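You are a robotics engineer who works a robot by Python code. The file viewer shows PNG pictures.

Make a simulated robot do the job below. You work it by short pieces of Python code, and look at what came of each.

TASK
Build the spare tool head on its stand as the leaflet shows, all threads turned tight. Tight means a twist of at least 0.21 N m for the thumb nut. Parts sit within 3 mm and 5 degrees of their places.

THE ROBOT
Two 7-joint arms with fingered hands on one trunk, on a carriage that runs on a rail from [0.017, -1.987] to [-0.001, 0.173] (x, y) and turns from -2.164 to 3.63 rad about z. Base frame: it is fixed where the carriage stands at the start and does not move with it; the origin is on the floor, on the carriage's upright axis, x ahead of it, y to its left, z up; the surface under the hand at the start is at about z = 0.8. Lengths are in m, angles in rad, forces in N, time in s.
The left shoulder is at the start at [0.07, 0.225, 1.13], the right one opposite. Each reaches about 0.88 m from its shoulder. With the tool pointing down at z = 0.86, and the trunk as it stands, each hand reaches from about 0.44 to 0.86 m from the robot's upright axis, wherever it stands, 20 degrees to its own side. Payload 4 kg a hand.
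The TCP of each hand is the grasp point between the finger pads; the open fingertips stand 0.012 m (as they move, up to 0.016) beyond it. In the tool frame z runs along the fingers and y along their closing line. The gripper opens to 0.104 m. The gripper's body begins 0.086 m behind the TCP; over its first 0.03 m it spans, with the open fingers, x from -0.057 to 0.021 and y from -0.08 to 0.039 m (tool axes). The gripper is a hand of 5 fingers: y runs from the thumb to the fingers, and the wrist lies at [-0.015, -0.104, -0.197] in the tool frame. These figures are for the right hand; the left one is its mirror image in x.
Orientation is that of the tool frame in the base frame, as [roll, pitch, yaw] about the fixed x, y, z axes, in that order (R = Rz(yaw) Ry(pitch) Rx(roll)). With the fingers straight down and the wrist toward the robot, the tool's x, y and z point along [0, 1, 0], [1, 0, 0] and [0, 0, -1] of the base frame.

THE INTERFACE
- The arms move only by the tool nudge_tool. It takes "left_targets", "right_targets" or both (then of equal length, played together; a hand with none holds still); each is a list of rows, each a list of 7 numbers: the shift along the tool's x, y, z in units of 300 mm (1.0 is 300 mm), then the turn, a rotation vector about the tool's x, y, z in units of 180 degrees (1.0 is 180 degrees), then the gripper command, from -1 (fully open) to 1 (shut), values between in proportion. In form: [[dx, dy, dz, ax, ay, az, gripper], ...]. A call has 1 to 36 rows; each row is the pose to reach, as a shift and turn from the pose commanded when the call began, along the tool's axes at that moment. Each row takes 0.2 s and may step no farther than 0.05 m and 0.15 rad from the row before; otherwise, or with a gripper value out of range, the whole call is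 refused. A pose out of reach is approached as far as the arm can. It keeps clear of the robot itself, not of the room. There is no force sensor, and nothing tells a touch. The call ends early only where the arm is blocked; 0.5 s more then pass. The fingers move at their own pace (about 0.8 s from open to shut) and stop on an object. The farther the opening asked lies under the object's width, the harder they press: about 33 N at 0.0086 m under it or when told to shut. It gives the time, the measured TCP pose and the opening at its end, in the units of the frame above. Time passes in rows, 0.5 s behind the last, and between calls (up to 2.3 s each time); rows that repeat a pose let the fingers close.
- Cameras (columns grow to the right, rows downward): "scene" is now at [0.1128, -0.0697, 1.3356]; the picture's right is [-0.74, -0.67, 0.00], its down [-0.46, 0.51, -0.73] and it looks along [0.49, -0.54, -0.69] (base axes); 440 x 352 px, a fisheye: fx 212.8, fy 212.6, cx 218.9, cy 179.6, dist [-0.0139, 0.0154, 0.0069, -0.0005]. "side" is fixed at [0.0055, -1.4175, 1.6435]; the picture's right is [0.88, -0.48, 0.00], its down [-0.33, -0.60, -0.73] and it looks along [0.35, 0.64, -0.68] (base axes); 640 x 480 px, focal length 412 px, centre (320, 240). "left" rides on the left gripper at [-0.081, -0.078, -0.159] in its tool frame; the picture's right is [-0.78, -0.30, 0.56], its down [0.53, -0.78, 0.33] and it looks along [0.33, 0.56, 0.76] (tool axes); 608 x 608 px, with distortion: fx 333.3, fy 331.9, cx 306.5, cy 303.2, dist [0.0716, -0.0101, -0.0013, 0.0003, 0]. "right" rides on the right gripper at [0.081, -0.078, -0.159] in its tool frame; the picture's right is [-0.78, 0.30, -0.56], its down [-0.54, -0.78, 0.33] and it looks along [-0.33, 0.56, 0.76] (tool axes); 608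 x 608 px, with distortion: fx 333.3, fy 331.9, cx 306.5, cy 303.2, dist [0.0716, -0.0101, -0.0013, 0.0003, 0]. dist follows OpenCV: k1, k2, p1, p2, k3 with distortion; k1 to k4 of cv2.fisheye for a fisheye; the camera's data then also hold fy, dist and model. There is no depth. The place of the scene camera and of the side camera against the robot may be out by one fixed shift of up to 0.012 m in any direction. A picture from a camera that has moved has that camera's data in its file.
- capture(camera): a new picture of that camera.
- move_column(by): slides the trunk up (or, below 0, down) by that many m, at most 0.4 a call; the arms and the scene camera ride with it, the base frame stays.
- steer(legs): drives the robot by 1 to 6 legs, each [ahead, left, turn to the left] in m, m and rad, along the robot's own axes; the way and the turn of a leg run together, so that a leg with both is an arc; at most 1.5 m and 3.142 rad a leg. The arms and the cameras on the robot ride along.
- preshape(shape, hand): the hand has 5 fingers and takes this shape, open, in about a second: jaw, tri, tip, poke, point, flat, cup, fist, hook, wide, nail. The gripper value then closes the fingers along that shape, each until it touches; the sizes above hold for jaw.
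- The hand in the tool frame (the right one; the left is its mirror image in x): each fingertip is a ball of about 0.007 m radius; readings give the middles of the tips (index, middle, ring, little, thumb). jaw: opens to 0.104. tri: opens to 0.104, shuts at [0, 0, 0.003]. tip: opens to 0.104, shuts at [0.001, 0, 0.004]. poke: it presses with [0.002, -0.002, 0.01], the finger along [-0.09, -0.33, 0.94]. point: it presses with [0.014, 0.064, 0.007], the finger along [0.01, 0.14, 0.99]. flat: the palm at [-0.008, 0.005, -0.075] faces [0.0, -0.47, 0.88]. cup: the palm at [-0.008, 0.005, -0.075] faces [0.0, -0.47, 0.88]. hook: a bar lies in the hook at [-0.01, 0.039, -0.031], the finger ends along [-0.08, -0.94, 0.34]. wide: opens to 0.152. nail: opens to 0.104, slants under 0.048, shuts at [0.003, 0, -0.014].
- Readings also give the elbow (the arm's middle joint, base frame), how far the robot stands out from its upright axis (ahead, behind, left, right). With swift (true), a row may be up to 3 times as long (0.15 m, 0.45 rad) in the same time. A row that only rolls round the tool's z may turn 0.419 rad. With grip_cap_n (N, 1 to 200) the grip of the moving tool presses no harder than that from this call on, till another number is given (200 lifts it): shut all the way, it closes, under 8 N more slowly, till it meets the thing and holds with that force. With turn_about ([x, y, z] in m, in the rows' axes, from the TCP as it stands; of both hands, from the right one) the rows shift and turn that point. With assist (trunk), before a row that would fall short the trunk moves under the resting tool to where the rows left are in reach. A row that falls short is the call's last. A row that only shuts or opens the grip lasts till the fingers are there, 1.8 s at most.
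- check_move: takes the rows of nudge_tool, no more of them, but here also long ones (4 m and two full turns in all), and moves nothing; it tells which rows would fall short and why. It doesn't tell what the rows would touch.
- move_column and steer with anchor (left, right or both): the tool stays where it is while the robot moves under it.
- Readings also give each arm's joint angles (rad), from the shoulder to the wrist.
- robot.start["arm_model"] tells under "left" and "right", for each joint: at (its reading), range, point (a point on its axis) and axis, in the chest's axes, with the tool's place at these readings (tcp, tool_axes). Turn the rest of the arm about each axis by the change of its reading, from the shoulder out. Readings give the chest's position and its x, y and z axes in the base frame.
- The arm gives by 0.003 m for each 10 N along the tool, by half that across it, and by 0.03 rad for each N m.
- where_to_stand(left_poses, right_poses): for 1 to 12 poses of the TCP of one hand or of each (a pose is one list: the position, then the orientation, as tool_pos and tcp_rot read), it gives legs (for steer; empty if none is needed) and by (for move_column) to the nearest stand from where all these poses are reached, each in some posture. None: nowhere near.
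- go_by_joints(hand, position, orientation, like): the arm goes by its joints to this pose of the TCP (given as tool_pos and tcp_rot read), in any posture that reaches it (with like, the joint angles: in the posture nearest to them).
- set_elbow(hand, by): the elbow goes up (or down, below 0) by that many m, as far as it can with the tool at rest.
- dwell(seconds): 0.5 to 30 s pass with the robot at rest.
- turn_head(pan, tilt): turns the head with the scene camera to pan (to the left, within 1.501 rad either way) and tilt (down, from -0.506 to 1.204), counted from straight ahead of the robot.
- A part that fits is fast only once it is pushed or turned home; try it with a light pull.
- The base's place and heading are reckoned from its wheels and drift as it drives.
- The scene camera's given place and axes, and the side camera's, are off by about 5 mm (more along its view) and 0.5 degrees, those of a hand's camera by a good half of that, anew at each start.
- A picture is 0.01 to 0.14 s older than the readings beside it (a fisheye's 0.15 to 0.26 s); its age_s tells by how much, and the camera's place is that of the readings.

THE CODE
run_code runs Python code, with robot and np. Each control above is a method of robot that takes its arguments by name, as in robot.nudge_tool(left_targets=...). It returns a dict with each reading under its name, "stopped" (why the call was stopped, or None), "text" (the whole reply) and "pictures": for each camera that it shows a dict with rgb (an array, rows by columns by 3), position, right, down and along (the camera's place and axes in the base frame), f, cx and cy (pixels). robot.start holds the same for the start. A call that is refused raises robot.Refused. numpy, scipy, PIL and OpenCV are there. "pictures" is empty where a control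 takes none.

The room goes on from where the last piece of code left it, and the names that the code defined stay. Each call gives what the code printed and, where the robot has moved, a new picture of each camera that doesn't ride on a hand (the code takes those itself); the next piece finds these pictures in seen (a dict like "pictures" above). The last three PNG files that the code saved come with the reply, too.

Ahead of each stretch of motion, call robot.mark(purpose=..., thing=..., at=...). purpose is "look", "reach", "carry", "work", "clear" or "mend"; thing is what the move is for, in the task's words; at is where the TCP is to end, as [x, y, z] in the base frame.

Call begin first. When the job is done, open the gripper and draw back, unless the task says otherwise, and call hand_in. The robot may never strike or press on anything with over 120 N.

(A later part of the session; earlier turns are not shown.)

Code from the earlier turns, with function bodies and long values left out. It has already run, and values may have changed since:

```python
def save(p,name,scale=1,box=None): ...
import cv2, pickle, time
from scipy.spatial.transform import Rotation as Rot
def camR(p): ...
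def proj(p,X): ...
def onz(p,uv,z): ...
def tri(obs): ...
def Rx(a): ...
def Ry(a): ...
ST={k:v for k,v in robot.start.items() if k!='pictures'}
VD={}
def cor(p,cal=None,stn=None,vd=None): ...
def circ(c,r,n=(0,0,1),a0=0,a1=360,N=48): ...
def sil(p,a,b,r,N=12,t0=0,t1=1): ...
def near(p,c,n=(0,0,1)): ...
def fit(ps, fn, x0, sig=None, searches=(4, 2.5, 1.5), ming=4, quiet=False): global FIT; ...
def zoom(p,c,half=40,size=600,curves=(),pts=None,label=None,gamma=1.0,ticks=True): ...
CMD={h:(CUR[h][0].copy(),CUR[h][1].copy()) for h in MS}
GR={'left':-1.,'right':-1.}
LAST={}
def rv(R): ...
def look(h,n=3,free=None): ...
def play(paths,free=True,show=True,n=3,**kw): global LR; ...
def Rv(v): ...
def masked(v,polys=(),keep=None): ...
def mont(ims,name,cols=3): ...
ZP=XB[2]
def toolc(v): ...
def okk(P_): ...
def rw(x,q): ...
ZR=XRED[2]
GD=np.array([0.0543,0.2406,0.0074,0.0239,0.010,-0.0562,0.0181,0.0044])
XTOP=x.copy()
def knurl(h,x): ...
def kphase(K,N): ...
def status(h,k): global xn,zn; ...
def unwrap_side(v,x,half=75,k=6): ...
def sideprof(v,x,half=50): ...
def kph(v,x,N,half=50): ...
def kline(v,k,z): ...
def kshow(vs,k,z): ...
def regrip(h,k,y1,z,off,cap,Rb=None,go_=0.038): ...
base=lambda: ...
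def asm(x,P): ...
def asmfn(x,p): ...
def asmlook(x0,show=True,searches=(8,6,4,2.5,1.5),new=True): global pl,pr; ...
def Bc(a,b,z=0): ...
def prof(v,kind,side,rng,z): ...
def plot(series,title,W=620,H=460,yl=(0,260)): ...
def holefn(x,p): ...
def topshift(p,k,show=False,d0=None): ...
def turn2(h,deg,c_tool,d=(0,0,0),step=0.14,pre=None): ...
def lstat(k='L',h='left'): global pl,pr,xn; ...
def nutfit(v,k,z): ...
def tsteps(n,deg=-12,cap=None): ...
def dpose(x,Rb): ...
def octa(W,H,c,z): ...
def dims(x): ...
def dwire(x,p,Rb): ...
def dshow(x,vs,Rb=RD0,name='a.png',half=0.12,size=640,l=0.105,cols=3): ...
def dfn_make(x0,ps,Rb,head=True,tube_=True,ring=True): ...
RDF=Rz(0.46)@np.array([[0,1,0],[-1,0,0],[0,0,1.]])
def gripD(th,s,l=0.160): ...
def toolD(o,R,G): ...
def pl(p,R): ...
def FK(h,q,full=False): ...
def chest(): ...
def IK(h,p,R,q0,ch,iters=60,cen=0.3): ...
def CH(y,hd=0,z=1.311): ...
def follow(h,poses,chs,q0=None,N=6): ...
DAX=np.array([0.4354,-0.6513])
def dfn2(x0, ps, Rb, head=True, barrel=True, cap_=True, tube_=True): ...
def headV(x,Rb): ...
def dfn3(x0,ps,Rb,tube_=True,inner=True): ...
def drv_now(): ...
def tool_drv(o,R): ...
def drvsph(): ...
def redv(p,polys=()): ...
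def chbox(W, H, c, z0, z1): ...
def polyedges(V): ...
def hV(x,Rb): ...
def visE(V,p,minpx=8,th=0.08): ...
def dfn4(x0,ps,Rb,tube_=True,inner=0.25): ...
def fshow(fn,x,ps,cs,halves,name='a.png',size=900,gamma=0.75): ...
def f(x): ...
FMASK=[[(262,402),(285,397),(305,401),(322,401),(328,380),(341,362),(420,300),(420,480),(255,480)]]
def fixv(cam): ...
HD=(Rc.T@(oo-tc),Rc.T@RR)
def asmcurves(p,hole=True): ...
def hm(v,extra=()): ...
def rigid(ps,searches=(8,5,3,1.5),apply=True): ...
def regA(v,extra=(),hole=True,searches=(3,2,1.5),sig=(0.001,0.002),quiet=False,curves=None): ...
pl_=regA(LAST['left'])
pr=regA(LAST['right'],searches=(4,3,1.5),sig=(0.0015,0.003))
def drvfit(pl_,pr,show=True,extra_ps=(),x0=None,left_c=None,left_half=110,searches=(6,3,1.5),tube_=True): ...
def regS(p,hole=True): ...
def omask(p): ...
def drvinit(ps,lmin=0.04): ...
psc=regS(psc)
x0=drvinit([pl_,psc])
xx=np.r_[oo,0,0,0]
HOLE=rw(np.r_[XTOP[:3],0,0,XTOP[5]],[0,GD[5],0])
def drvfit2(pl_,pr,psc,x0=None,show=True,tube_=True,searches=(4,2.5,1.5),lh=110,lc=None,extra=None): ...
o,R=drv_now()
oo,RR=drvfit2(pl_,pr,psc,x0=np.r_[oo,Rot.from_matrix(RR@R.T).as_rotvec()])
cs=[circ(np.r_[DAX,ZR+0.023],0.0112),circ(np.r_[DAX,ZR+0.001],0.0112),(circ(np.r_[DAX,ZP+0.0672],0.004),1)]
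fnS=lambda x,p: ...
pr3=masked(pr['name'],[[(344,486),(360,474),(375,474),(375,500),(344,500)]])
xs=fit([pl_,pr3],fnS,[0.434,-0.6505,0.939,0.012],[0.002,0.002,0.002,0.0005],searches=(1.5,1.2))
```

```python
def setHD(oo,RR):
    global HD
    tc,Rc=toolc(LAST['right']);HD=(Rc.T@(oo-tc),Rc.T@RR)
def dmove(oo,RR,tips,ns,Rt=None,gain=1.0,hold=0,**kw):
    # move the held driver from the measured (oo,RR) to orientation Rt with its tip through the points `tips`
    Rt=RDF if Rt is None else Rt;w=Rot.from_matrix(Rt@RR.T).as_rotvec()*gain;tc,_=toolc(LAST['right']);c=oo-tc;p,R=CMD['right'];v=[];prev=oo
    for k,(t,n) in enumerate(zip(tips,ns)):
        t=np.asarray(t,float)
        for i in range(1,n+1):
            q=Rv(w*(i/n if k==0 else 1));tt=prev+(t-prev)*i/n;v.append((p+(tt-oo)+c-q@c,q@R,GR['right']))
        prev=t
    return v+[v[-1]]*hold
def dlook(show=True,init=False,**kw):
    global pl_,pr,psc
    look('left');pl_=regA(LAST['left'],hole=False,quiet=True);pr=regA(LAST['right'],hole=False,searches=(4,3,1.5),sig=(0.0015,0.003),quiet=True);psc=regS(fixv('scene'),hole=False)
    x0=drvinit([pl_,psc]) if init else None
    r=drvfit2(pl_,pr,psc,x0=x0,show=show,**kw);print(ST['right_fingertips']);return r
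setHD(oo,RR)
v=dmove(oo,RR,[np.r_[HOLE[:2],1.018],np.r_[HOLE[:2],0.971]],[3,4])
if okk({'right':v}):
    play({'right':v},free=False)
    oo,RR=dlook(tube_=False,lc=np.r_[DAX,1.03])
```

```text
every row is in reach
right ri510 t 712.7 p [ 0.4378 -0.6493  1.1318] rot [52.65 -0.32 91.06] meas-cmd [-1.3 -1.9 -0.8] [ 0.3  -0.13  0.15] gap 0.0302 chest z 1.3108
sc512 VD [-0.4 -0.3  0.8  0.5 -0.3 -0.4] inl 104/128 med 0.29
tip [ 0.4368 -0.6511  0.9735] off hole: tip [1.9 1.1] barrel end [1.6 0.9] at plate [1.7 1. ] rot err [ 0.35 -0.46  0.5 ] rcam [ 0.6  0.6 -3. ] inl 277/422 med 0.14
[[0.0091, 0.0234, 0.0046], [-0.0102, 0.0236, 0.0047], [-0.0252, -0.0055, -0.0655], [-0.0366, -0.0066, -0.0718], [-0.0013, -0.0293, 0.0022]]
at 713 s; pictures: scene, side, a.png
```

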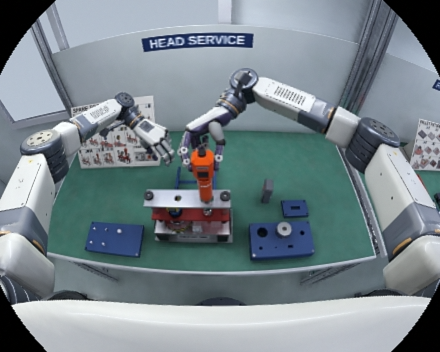

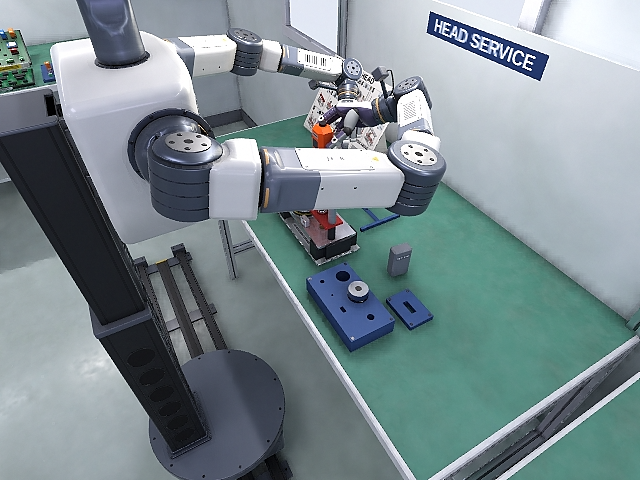

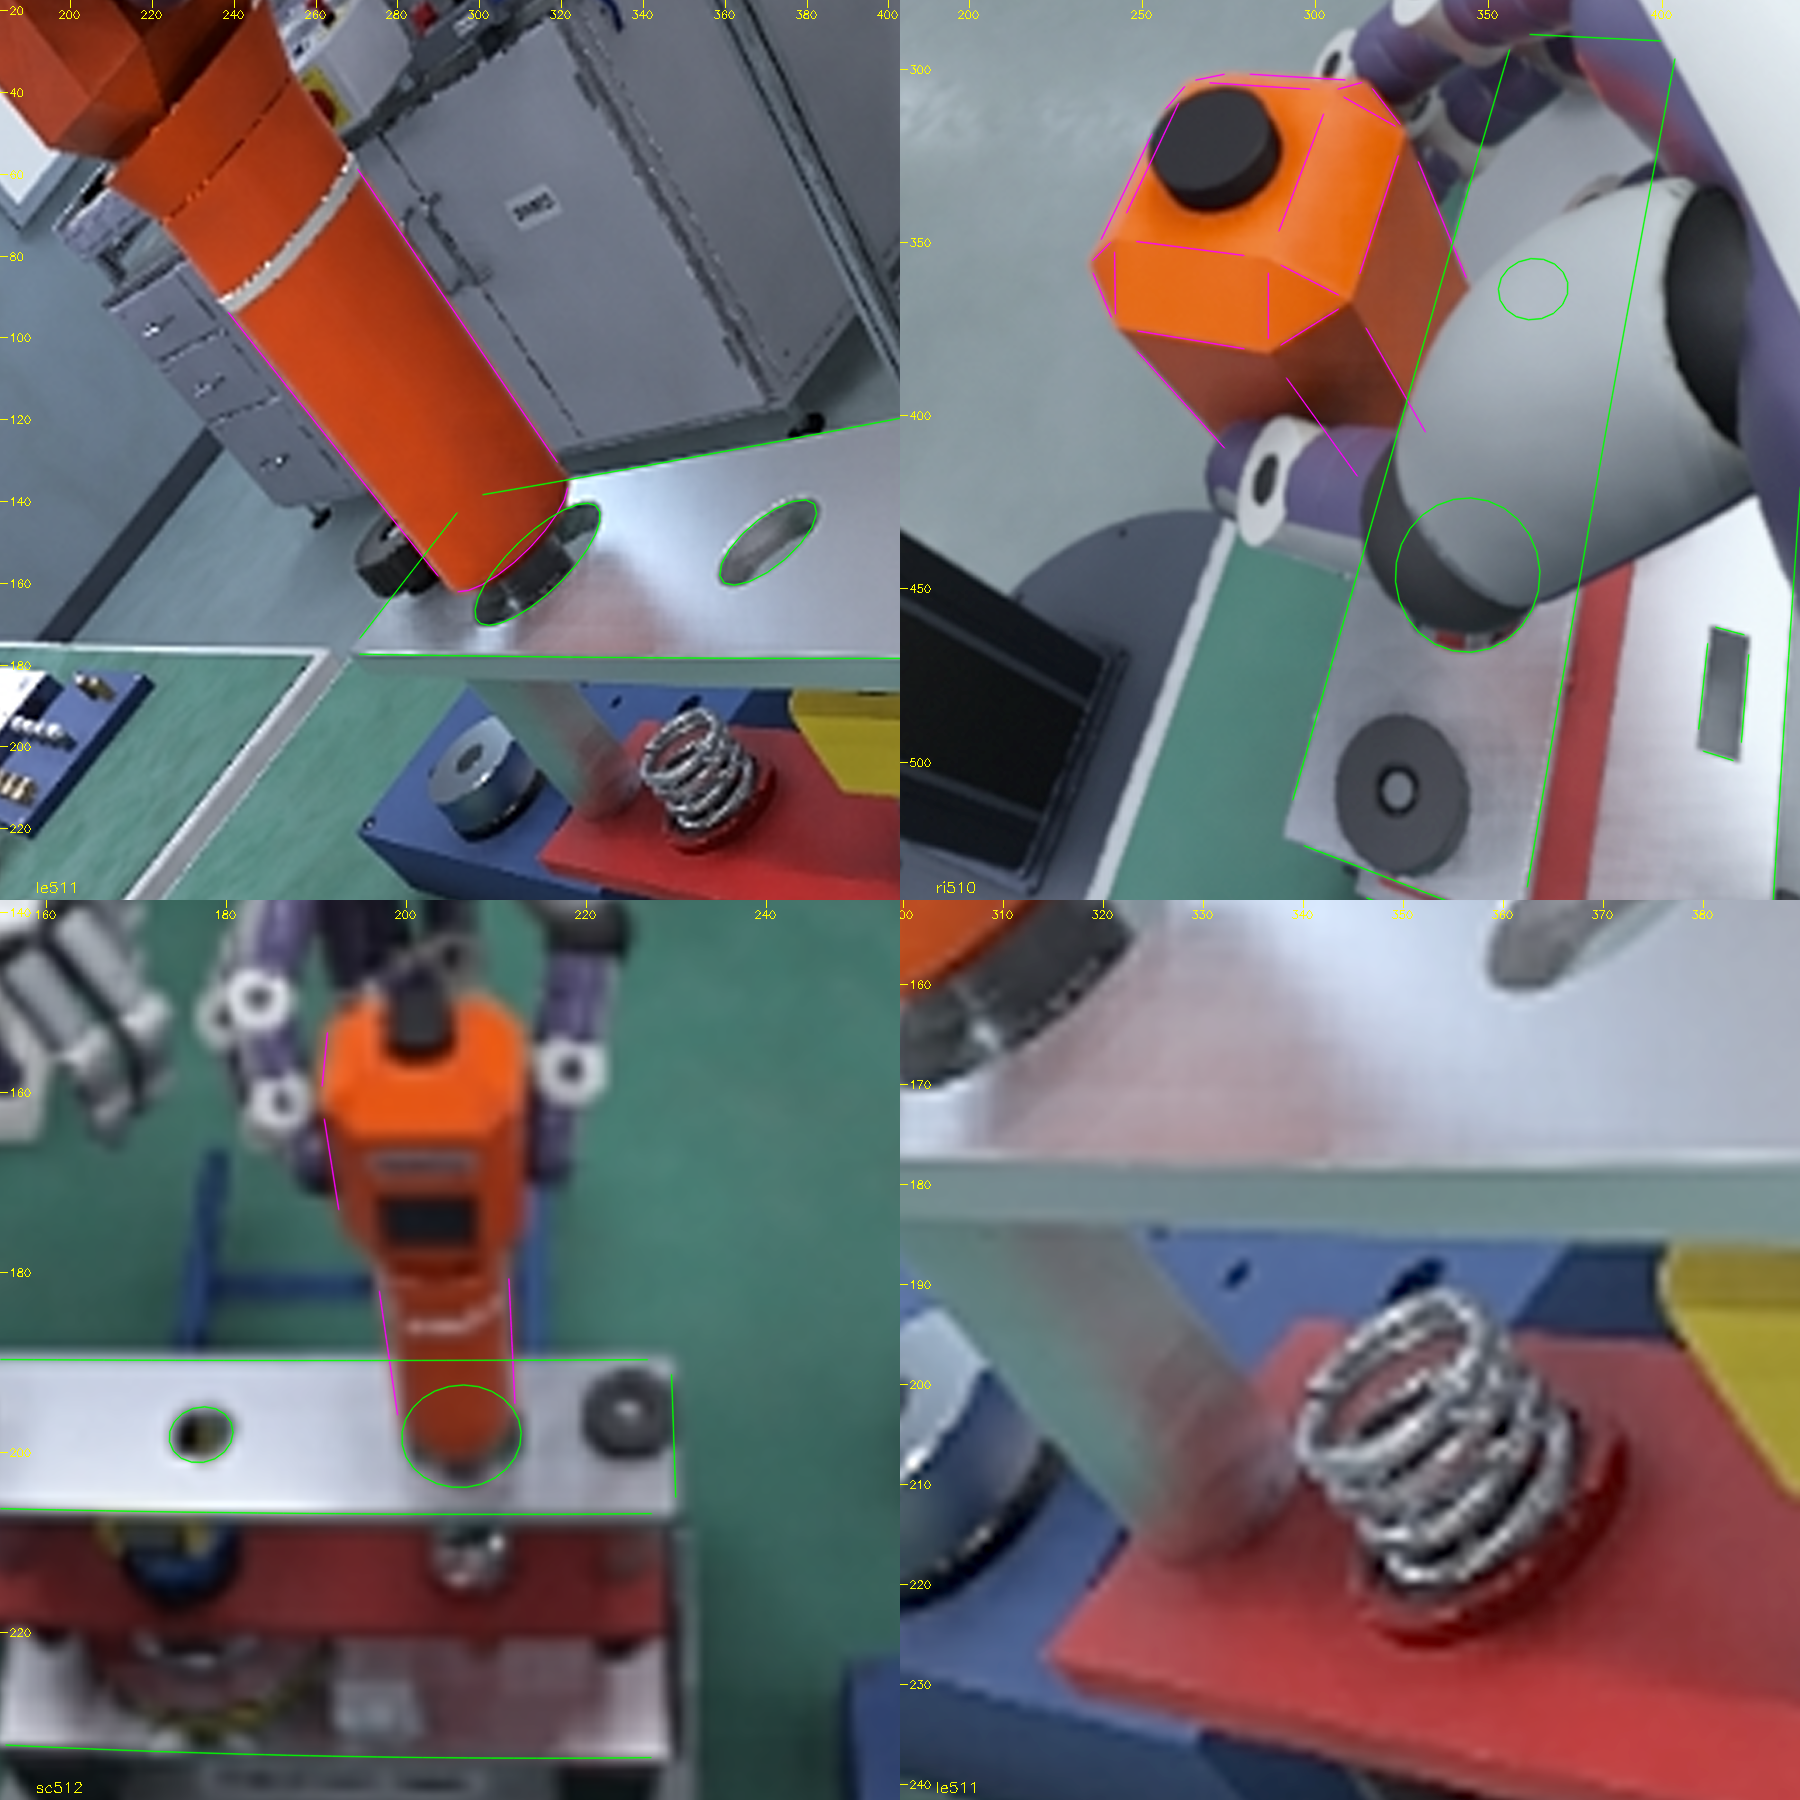

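```python
setHD(oo,RR)
v=dmove(oo,RR,[np.r_[HOLE[:2]+[0,0.0002],oo[2]-0.003],np.r_[HOLE[:2]+[0,0.0002],0.9465]],[2,6],gain=0.7)
play({'right':v},free=False)
oo,RR=dlook(tube_=False,lc=np.r_[DAX,1.01])
```

```text
right ri513 t 714.7 p [ 0.4375 -0.6486  1.1057] rot [52.85  0.17 90.5 ] meas-cmd [-0.6 -1.   0.1] [ 0.05 -0.27 -0.06] gap 0.0305 chest z 1.3108
sc515 VD [-0.3 -0.4  0.7  0.5 -0.2 -0.3] inl 104/128 med 0.30
tip [ 0.4355 -0.654   0.9455] off hole: tip [ 0.6 -1.8] barrel end [ 0.6 -1.3] at plate [ 0.6 -1.2] rot err [-0.67 -0.06 -0.29] rcam [ 1.1  0.3 -0.8] inl 266/414 med 0.18
[[0.0087, 0.0241, 0.0038], [-0.0102, 0.0236, 0.0047], [-0.0252, -0.0055, -0.0655], [-0.0366, -0.0066, -0.0718], [-0.0013, -0.0293, 0.0022]]
at 715 s; pictures: scene, side, a.png
```

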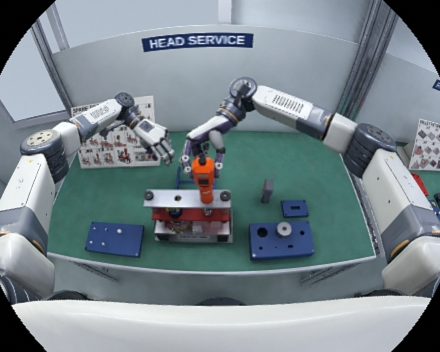

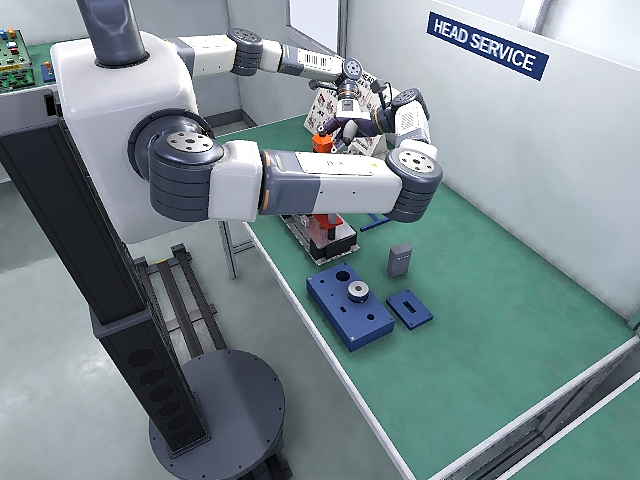

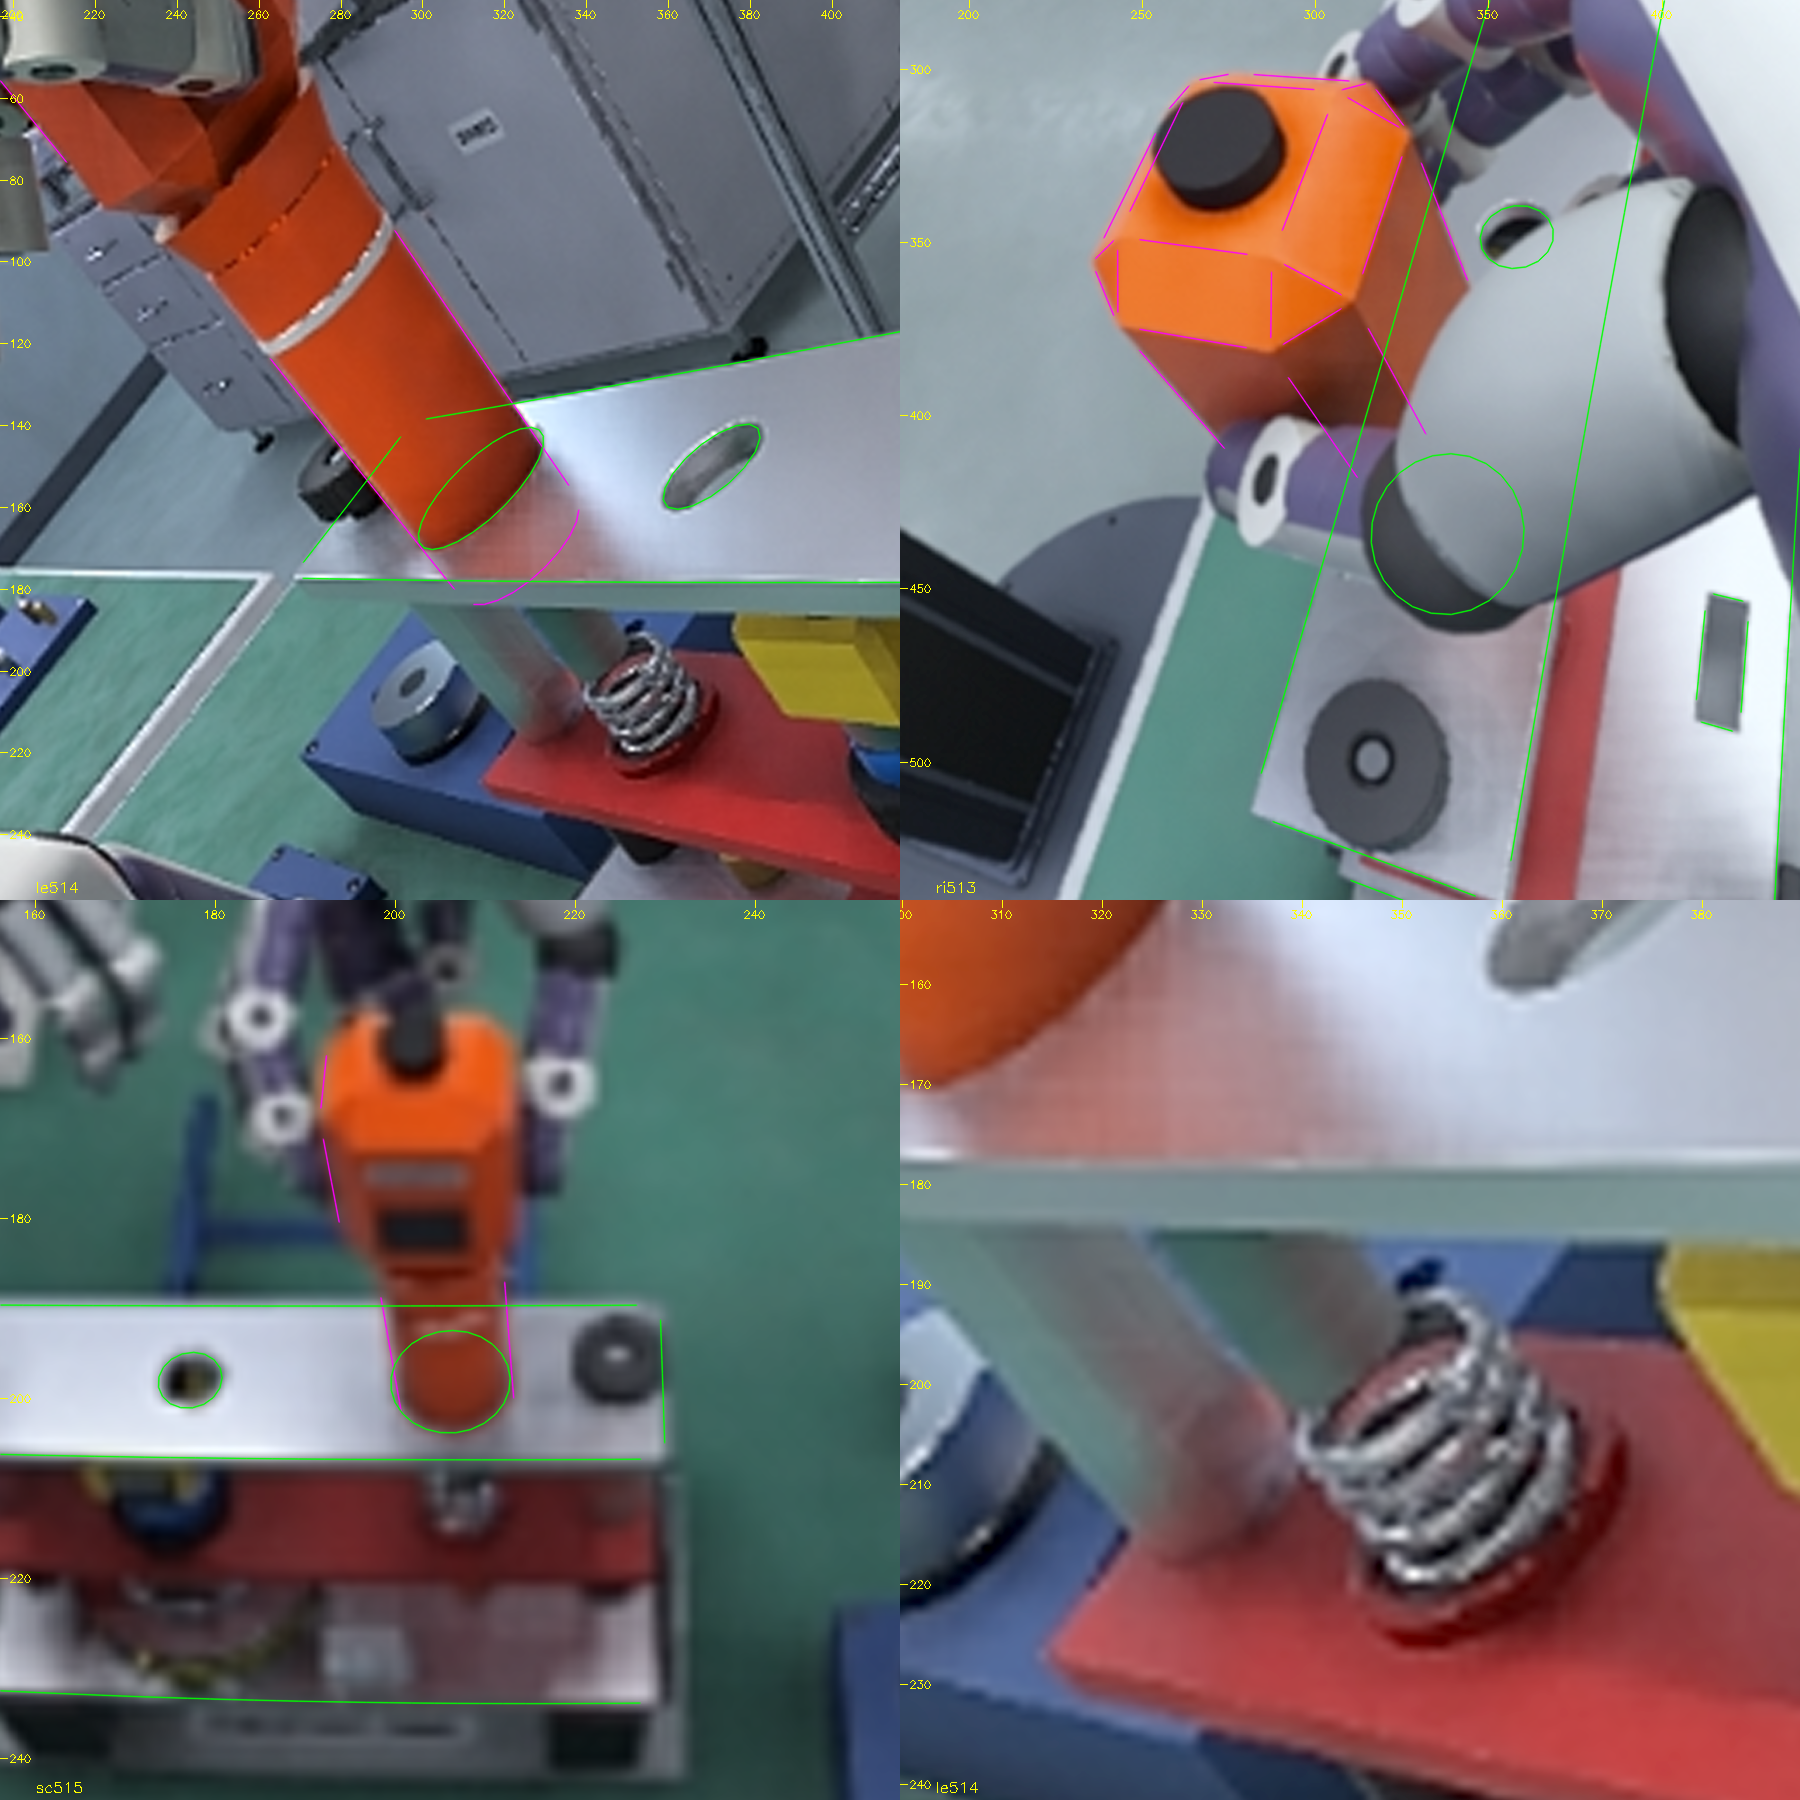

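```python
SP=np.array([0.4341,-0.6508,0.9396])
xx=np.r_[oo,0,0,0];a=RR[:,2]
ax_=sil(pl_,np.r_[SP[:2],0.94],np.r_[SP[:2],0.97],0.008)
mont([zoom(pl_,np.r_[SP[:2],0.947],half=22,size=900,gamma=0.8,curves=sil(pl_,oo,oo+a*0.03,0.008)+[circ(oo,0.008,a)]+[(c,1) for c in ax_]),zoom(pl_,np.r_[SP[:2],0.947],half=22,size=900,gamma=0.8),zoom(psc,np.r_[SP[:2],0.99],half=22,size=900,gamma=0.8,curves=sil(psc,oo,oo+a*0.03,0.008)+[(circ(SP,0.012),1)]),zoom(psc,np.r_[SP[:2],0.99],half=22,size=900,gamma=0.8)],'a.png',2)
```

```text
at 715 s; pictures: a.png
```

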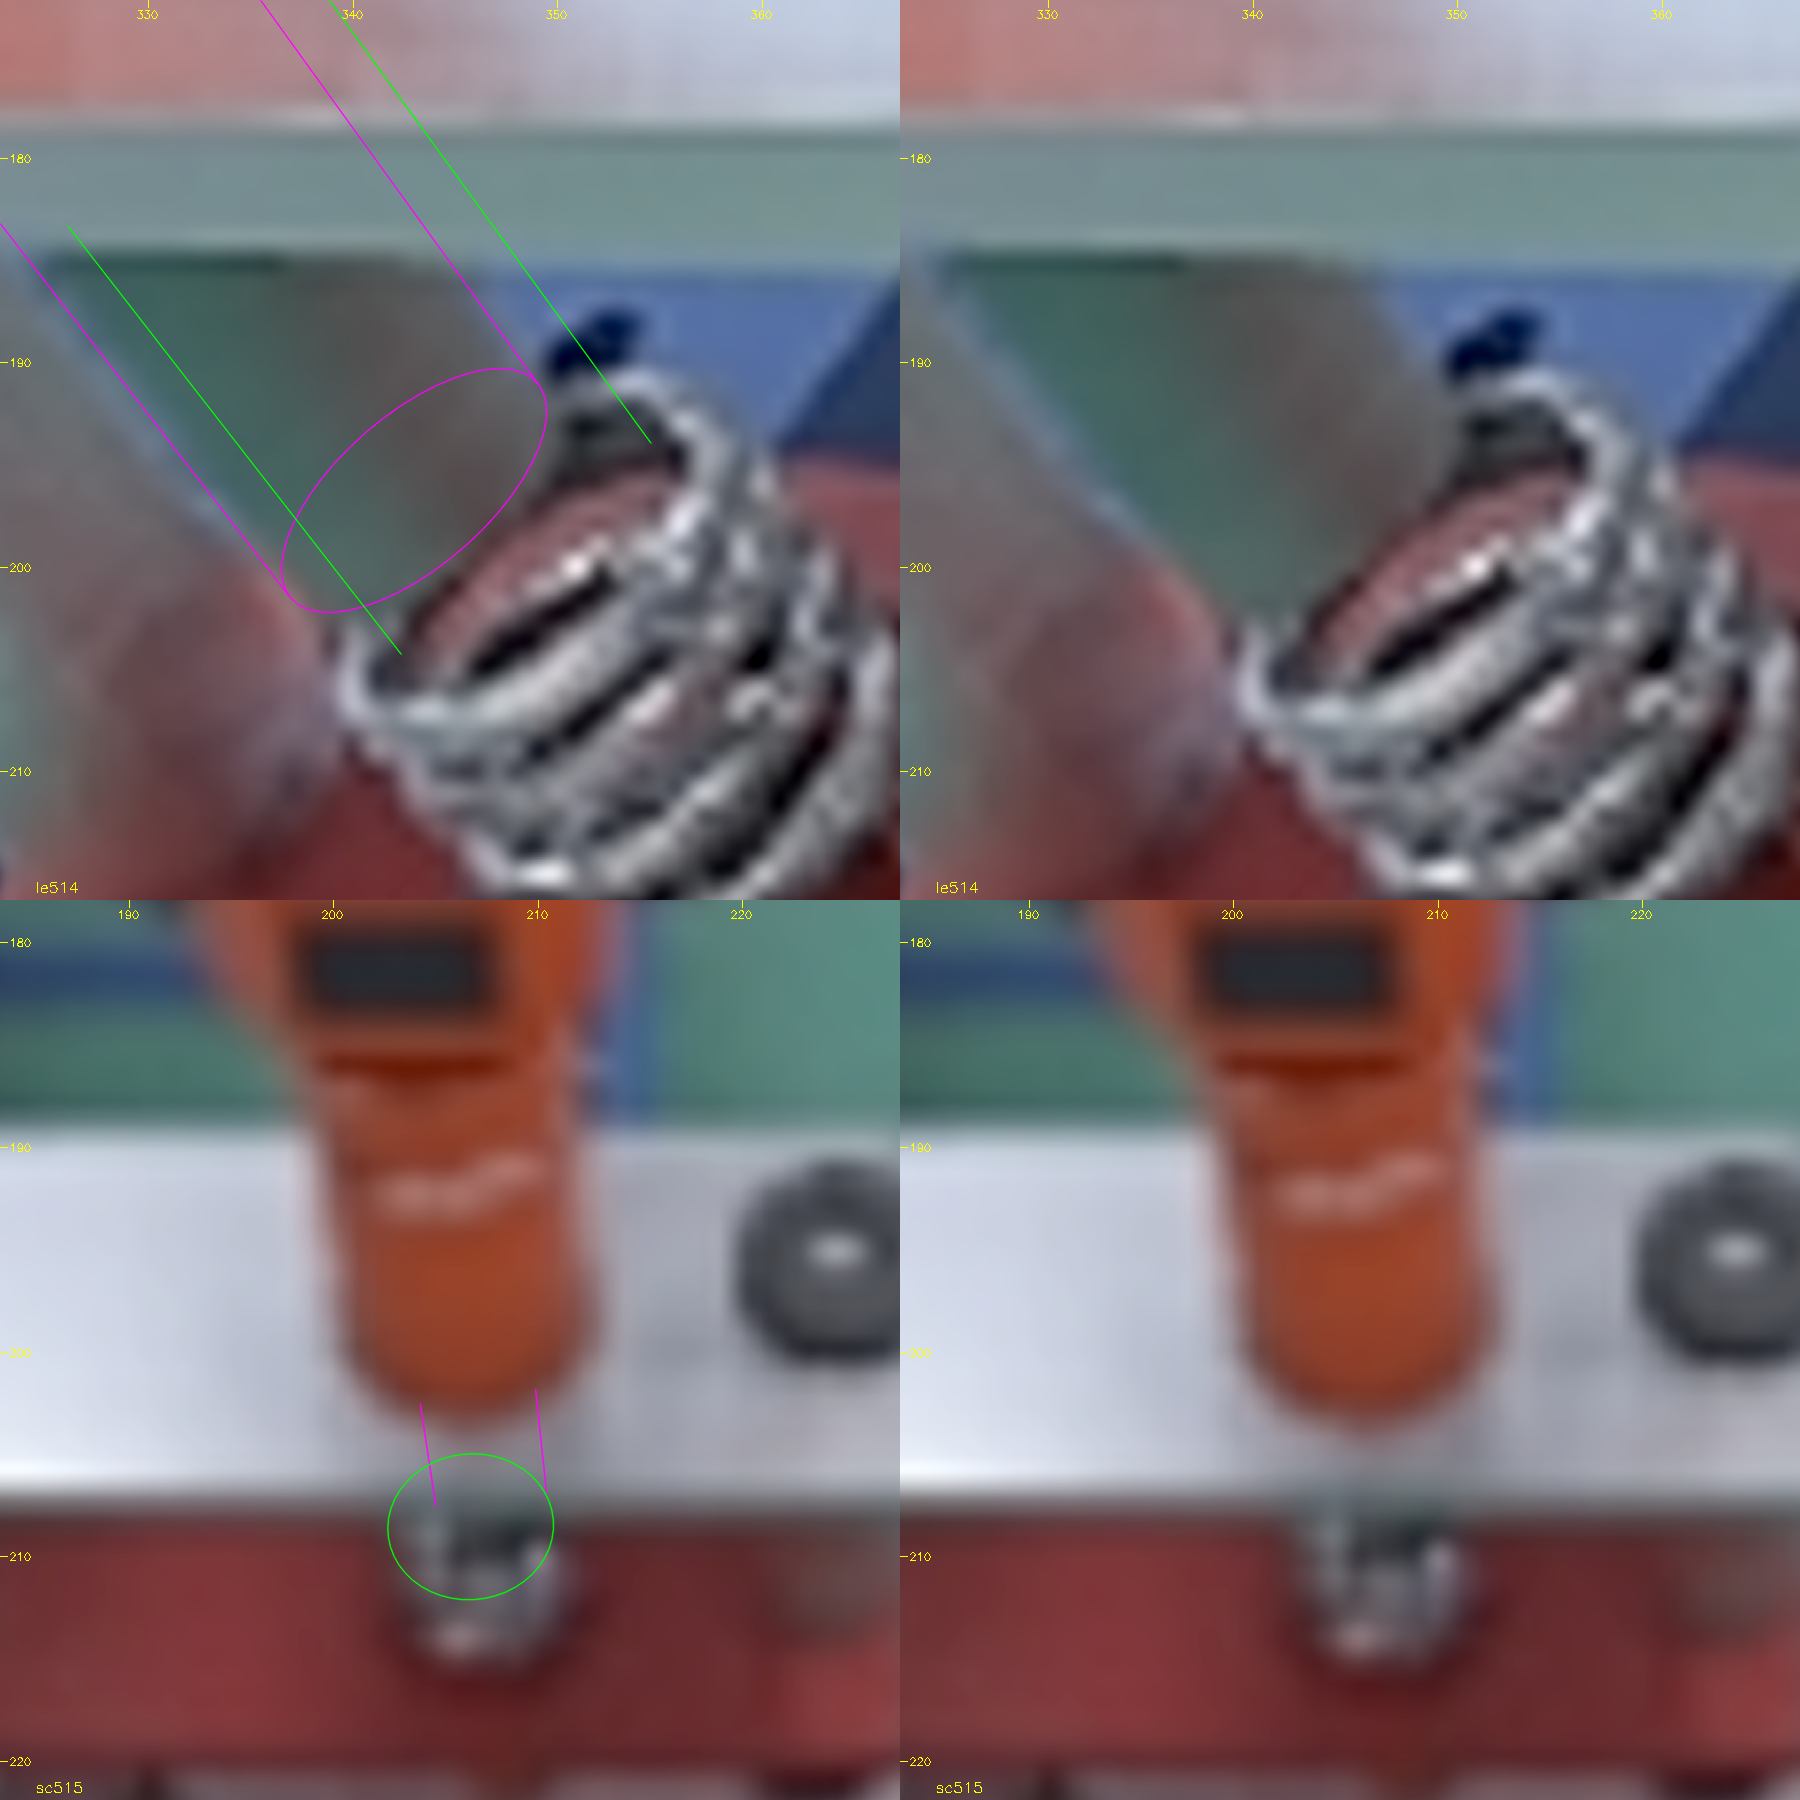

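```python
setHD(oo,RR)
Rt=Rx(0.5)@Ry(0.4)@RDF
def tipat(z,Rt,c=(0,0)): a=Rt[:,2];return np.r_[HOLE[:2]+c,0.995]+a*(z-0.995)/a[2]
v=dmove(oo,RR,[tipat(0.9445,Rt,(0,0.0001)),tipat(0.9345,Rt,(0,0.0001))],[2,4],Rt=Rt)
print(v[1][0]-CMD['right'][0])
robot.mark(purpose="work",thing="driver",at=[0.4375,-0.6495,1.066])
play({'right':v},free=False)
oo,RR=dlook(tube_=False,lc=np.r_[DAX,1.0],lh=100)
```

```text
[ 0.0003 -0.001  -0.0009]
right ri516 t 716.4 p [ 0.4387 -0.6508  1.0943] rot [53.24 -0.92 91.09] meas-cmd [ 0.4 -2.2 -0.3] [-0.04 -0.32  0.23] gap 0.0301 chest z 1.3108
sc518 VD [-0.3 -0.3  0.8  0.5 -0.2 -0.3] inl 103/128 med 0.28
tip [ 0.4349 -0.6505  0.9347] off hole: tip [0.  1.7] barrel end [0.2 1. ] at plate [0.4 0.4] rot err [1.3  0.4  0.95] rcam [ 0.6  0.3 -1.7] inl 272/421 med 0.21
[[0.0087, 0.0241, 0.0038], [-0.0098, 0.0243, 0.005], [-0.0252, -0.0055, -0.0655], [-0.0366, -0.0066, -0.0718], [-0.0018, -0.0302, 0.0028]]
at 716 s; pictures: scene, side, a.png
```

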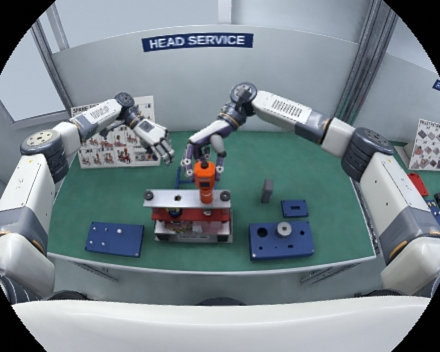

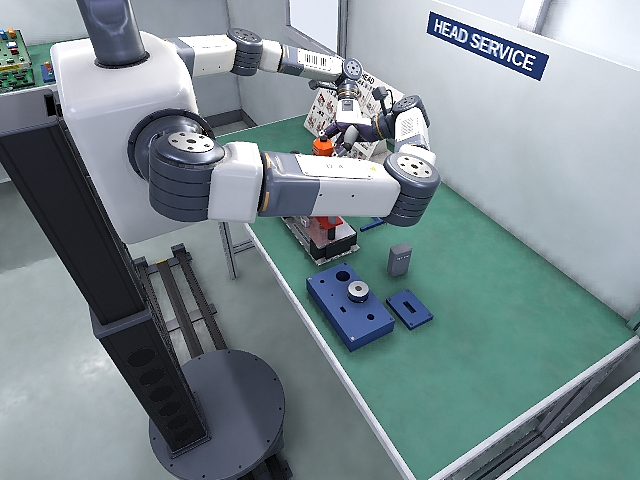

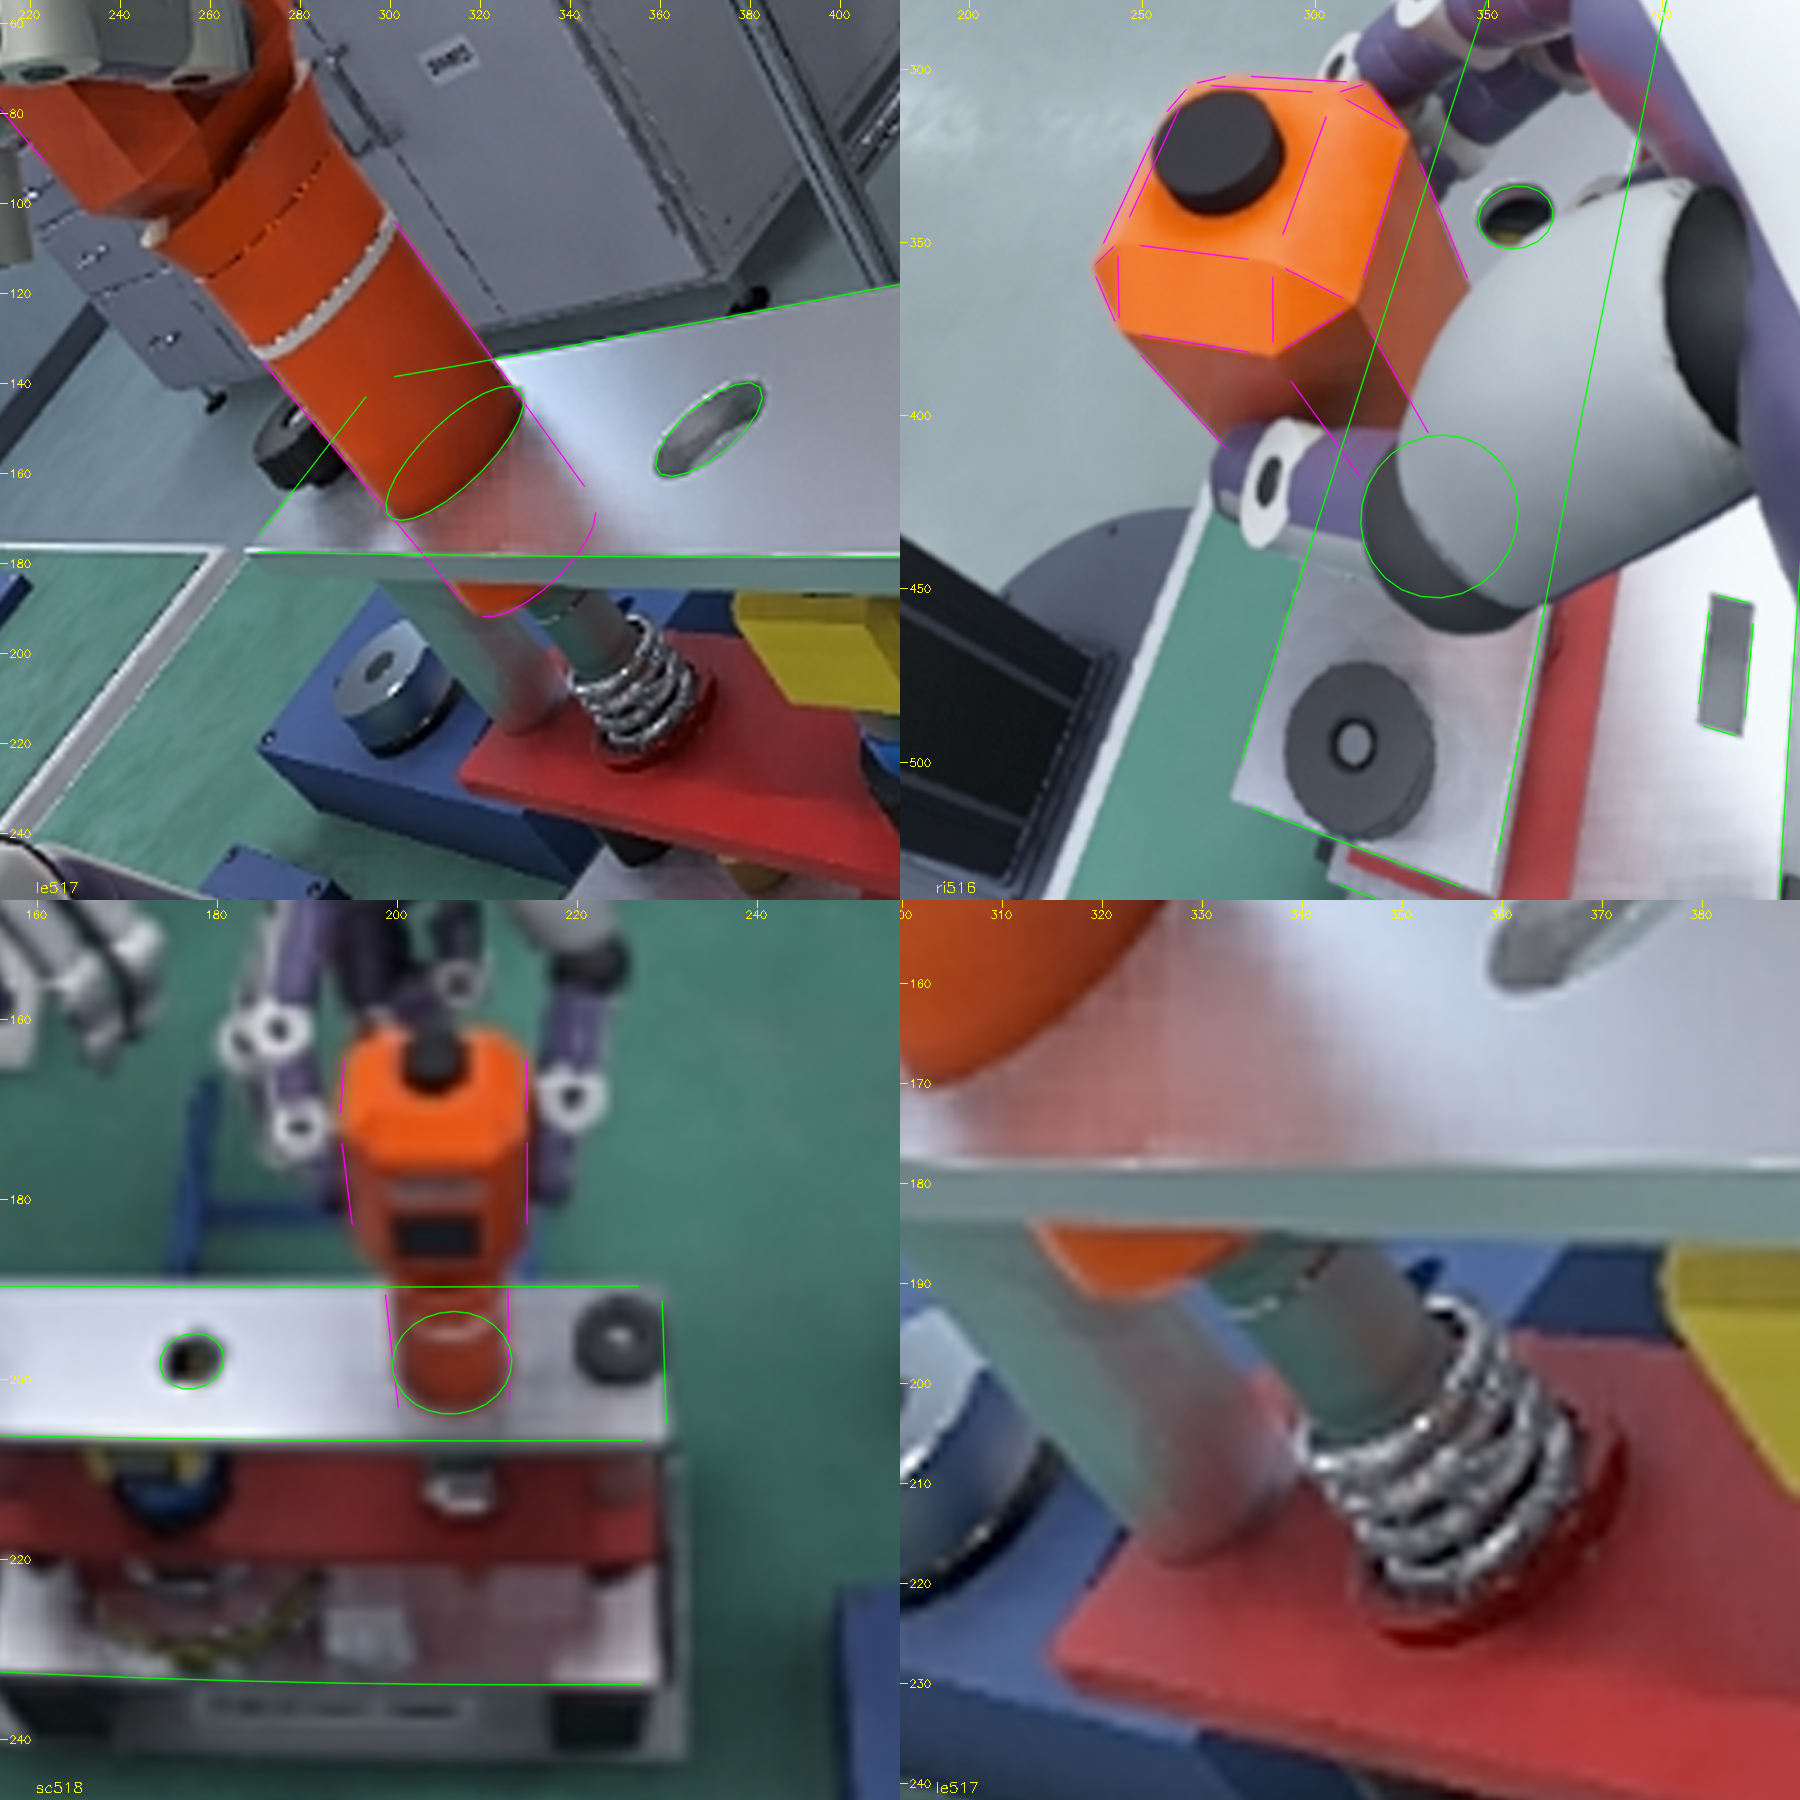

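```python
setHD(oo,RR)
Rt=Rx(0.3)@RDF
v=dmove(oo,RR,[tipat(0.931,Rt,(0.0002,0.0001)),tipat(0.918,Rt,(0.0002,0.0001))],[2,5],Rt=Rt,gain=0.9)
print(v[1][0]-CMD['right'][0])
play({'right':v},free=False)
oo,RR=dlook(tube_=False,lc=np.r_[DAX,0.99],lh=100)
```

```text
[-0.0008  0.0012 -0.0037]
right ri519 t 718.3 p [ 0.4371 -0.6488  1.0772] rot [52.88 -0.19 90.02] meas-cmd [-0.5 -1.5 -0.8] [ 0.13 -0.33  0.02] gap 0.0301 chest z 1.3107
sc521 VD [-0.2 -0.4  0.9  0.5 -0.1 -0.4] inl 94/128 med 0.26
tip [ 0.4353 -0.6511  0.9177] off hole: tip [0.4 1.2] barrel end [0.3 1. ] at plate [0.2 0.7] rot err [ 0.37 -0.18  0.06] rcam [ 1.4  0.4 -1.4] inl 263/412 med 0.25
[[0.0087, 0.0241, 0.0038], [-0.0098, 0.0243, 0.005], [-0.0252, -0.0055, -0.0655], [-0.0366, -0.0066, -0.0718], [-0.0018, -0.0302, 0.0028]]
at 718 s; pictures: scene, side, a.png
```

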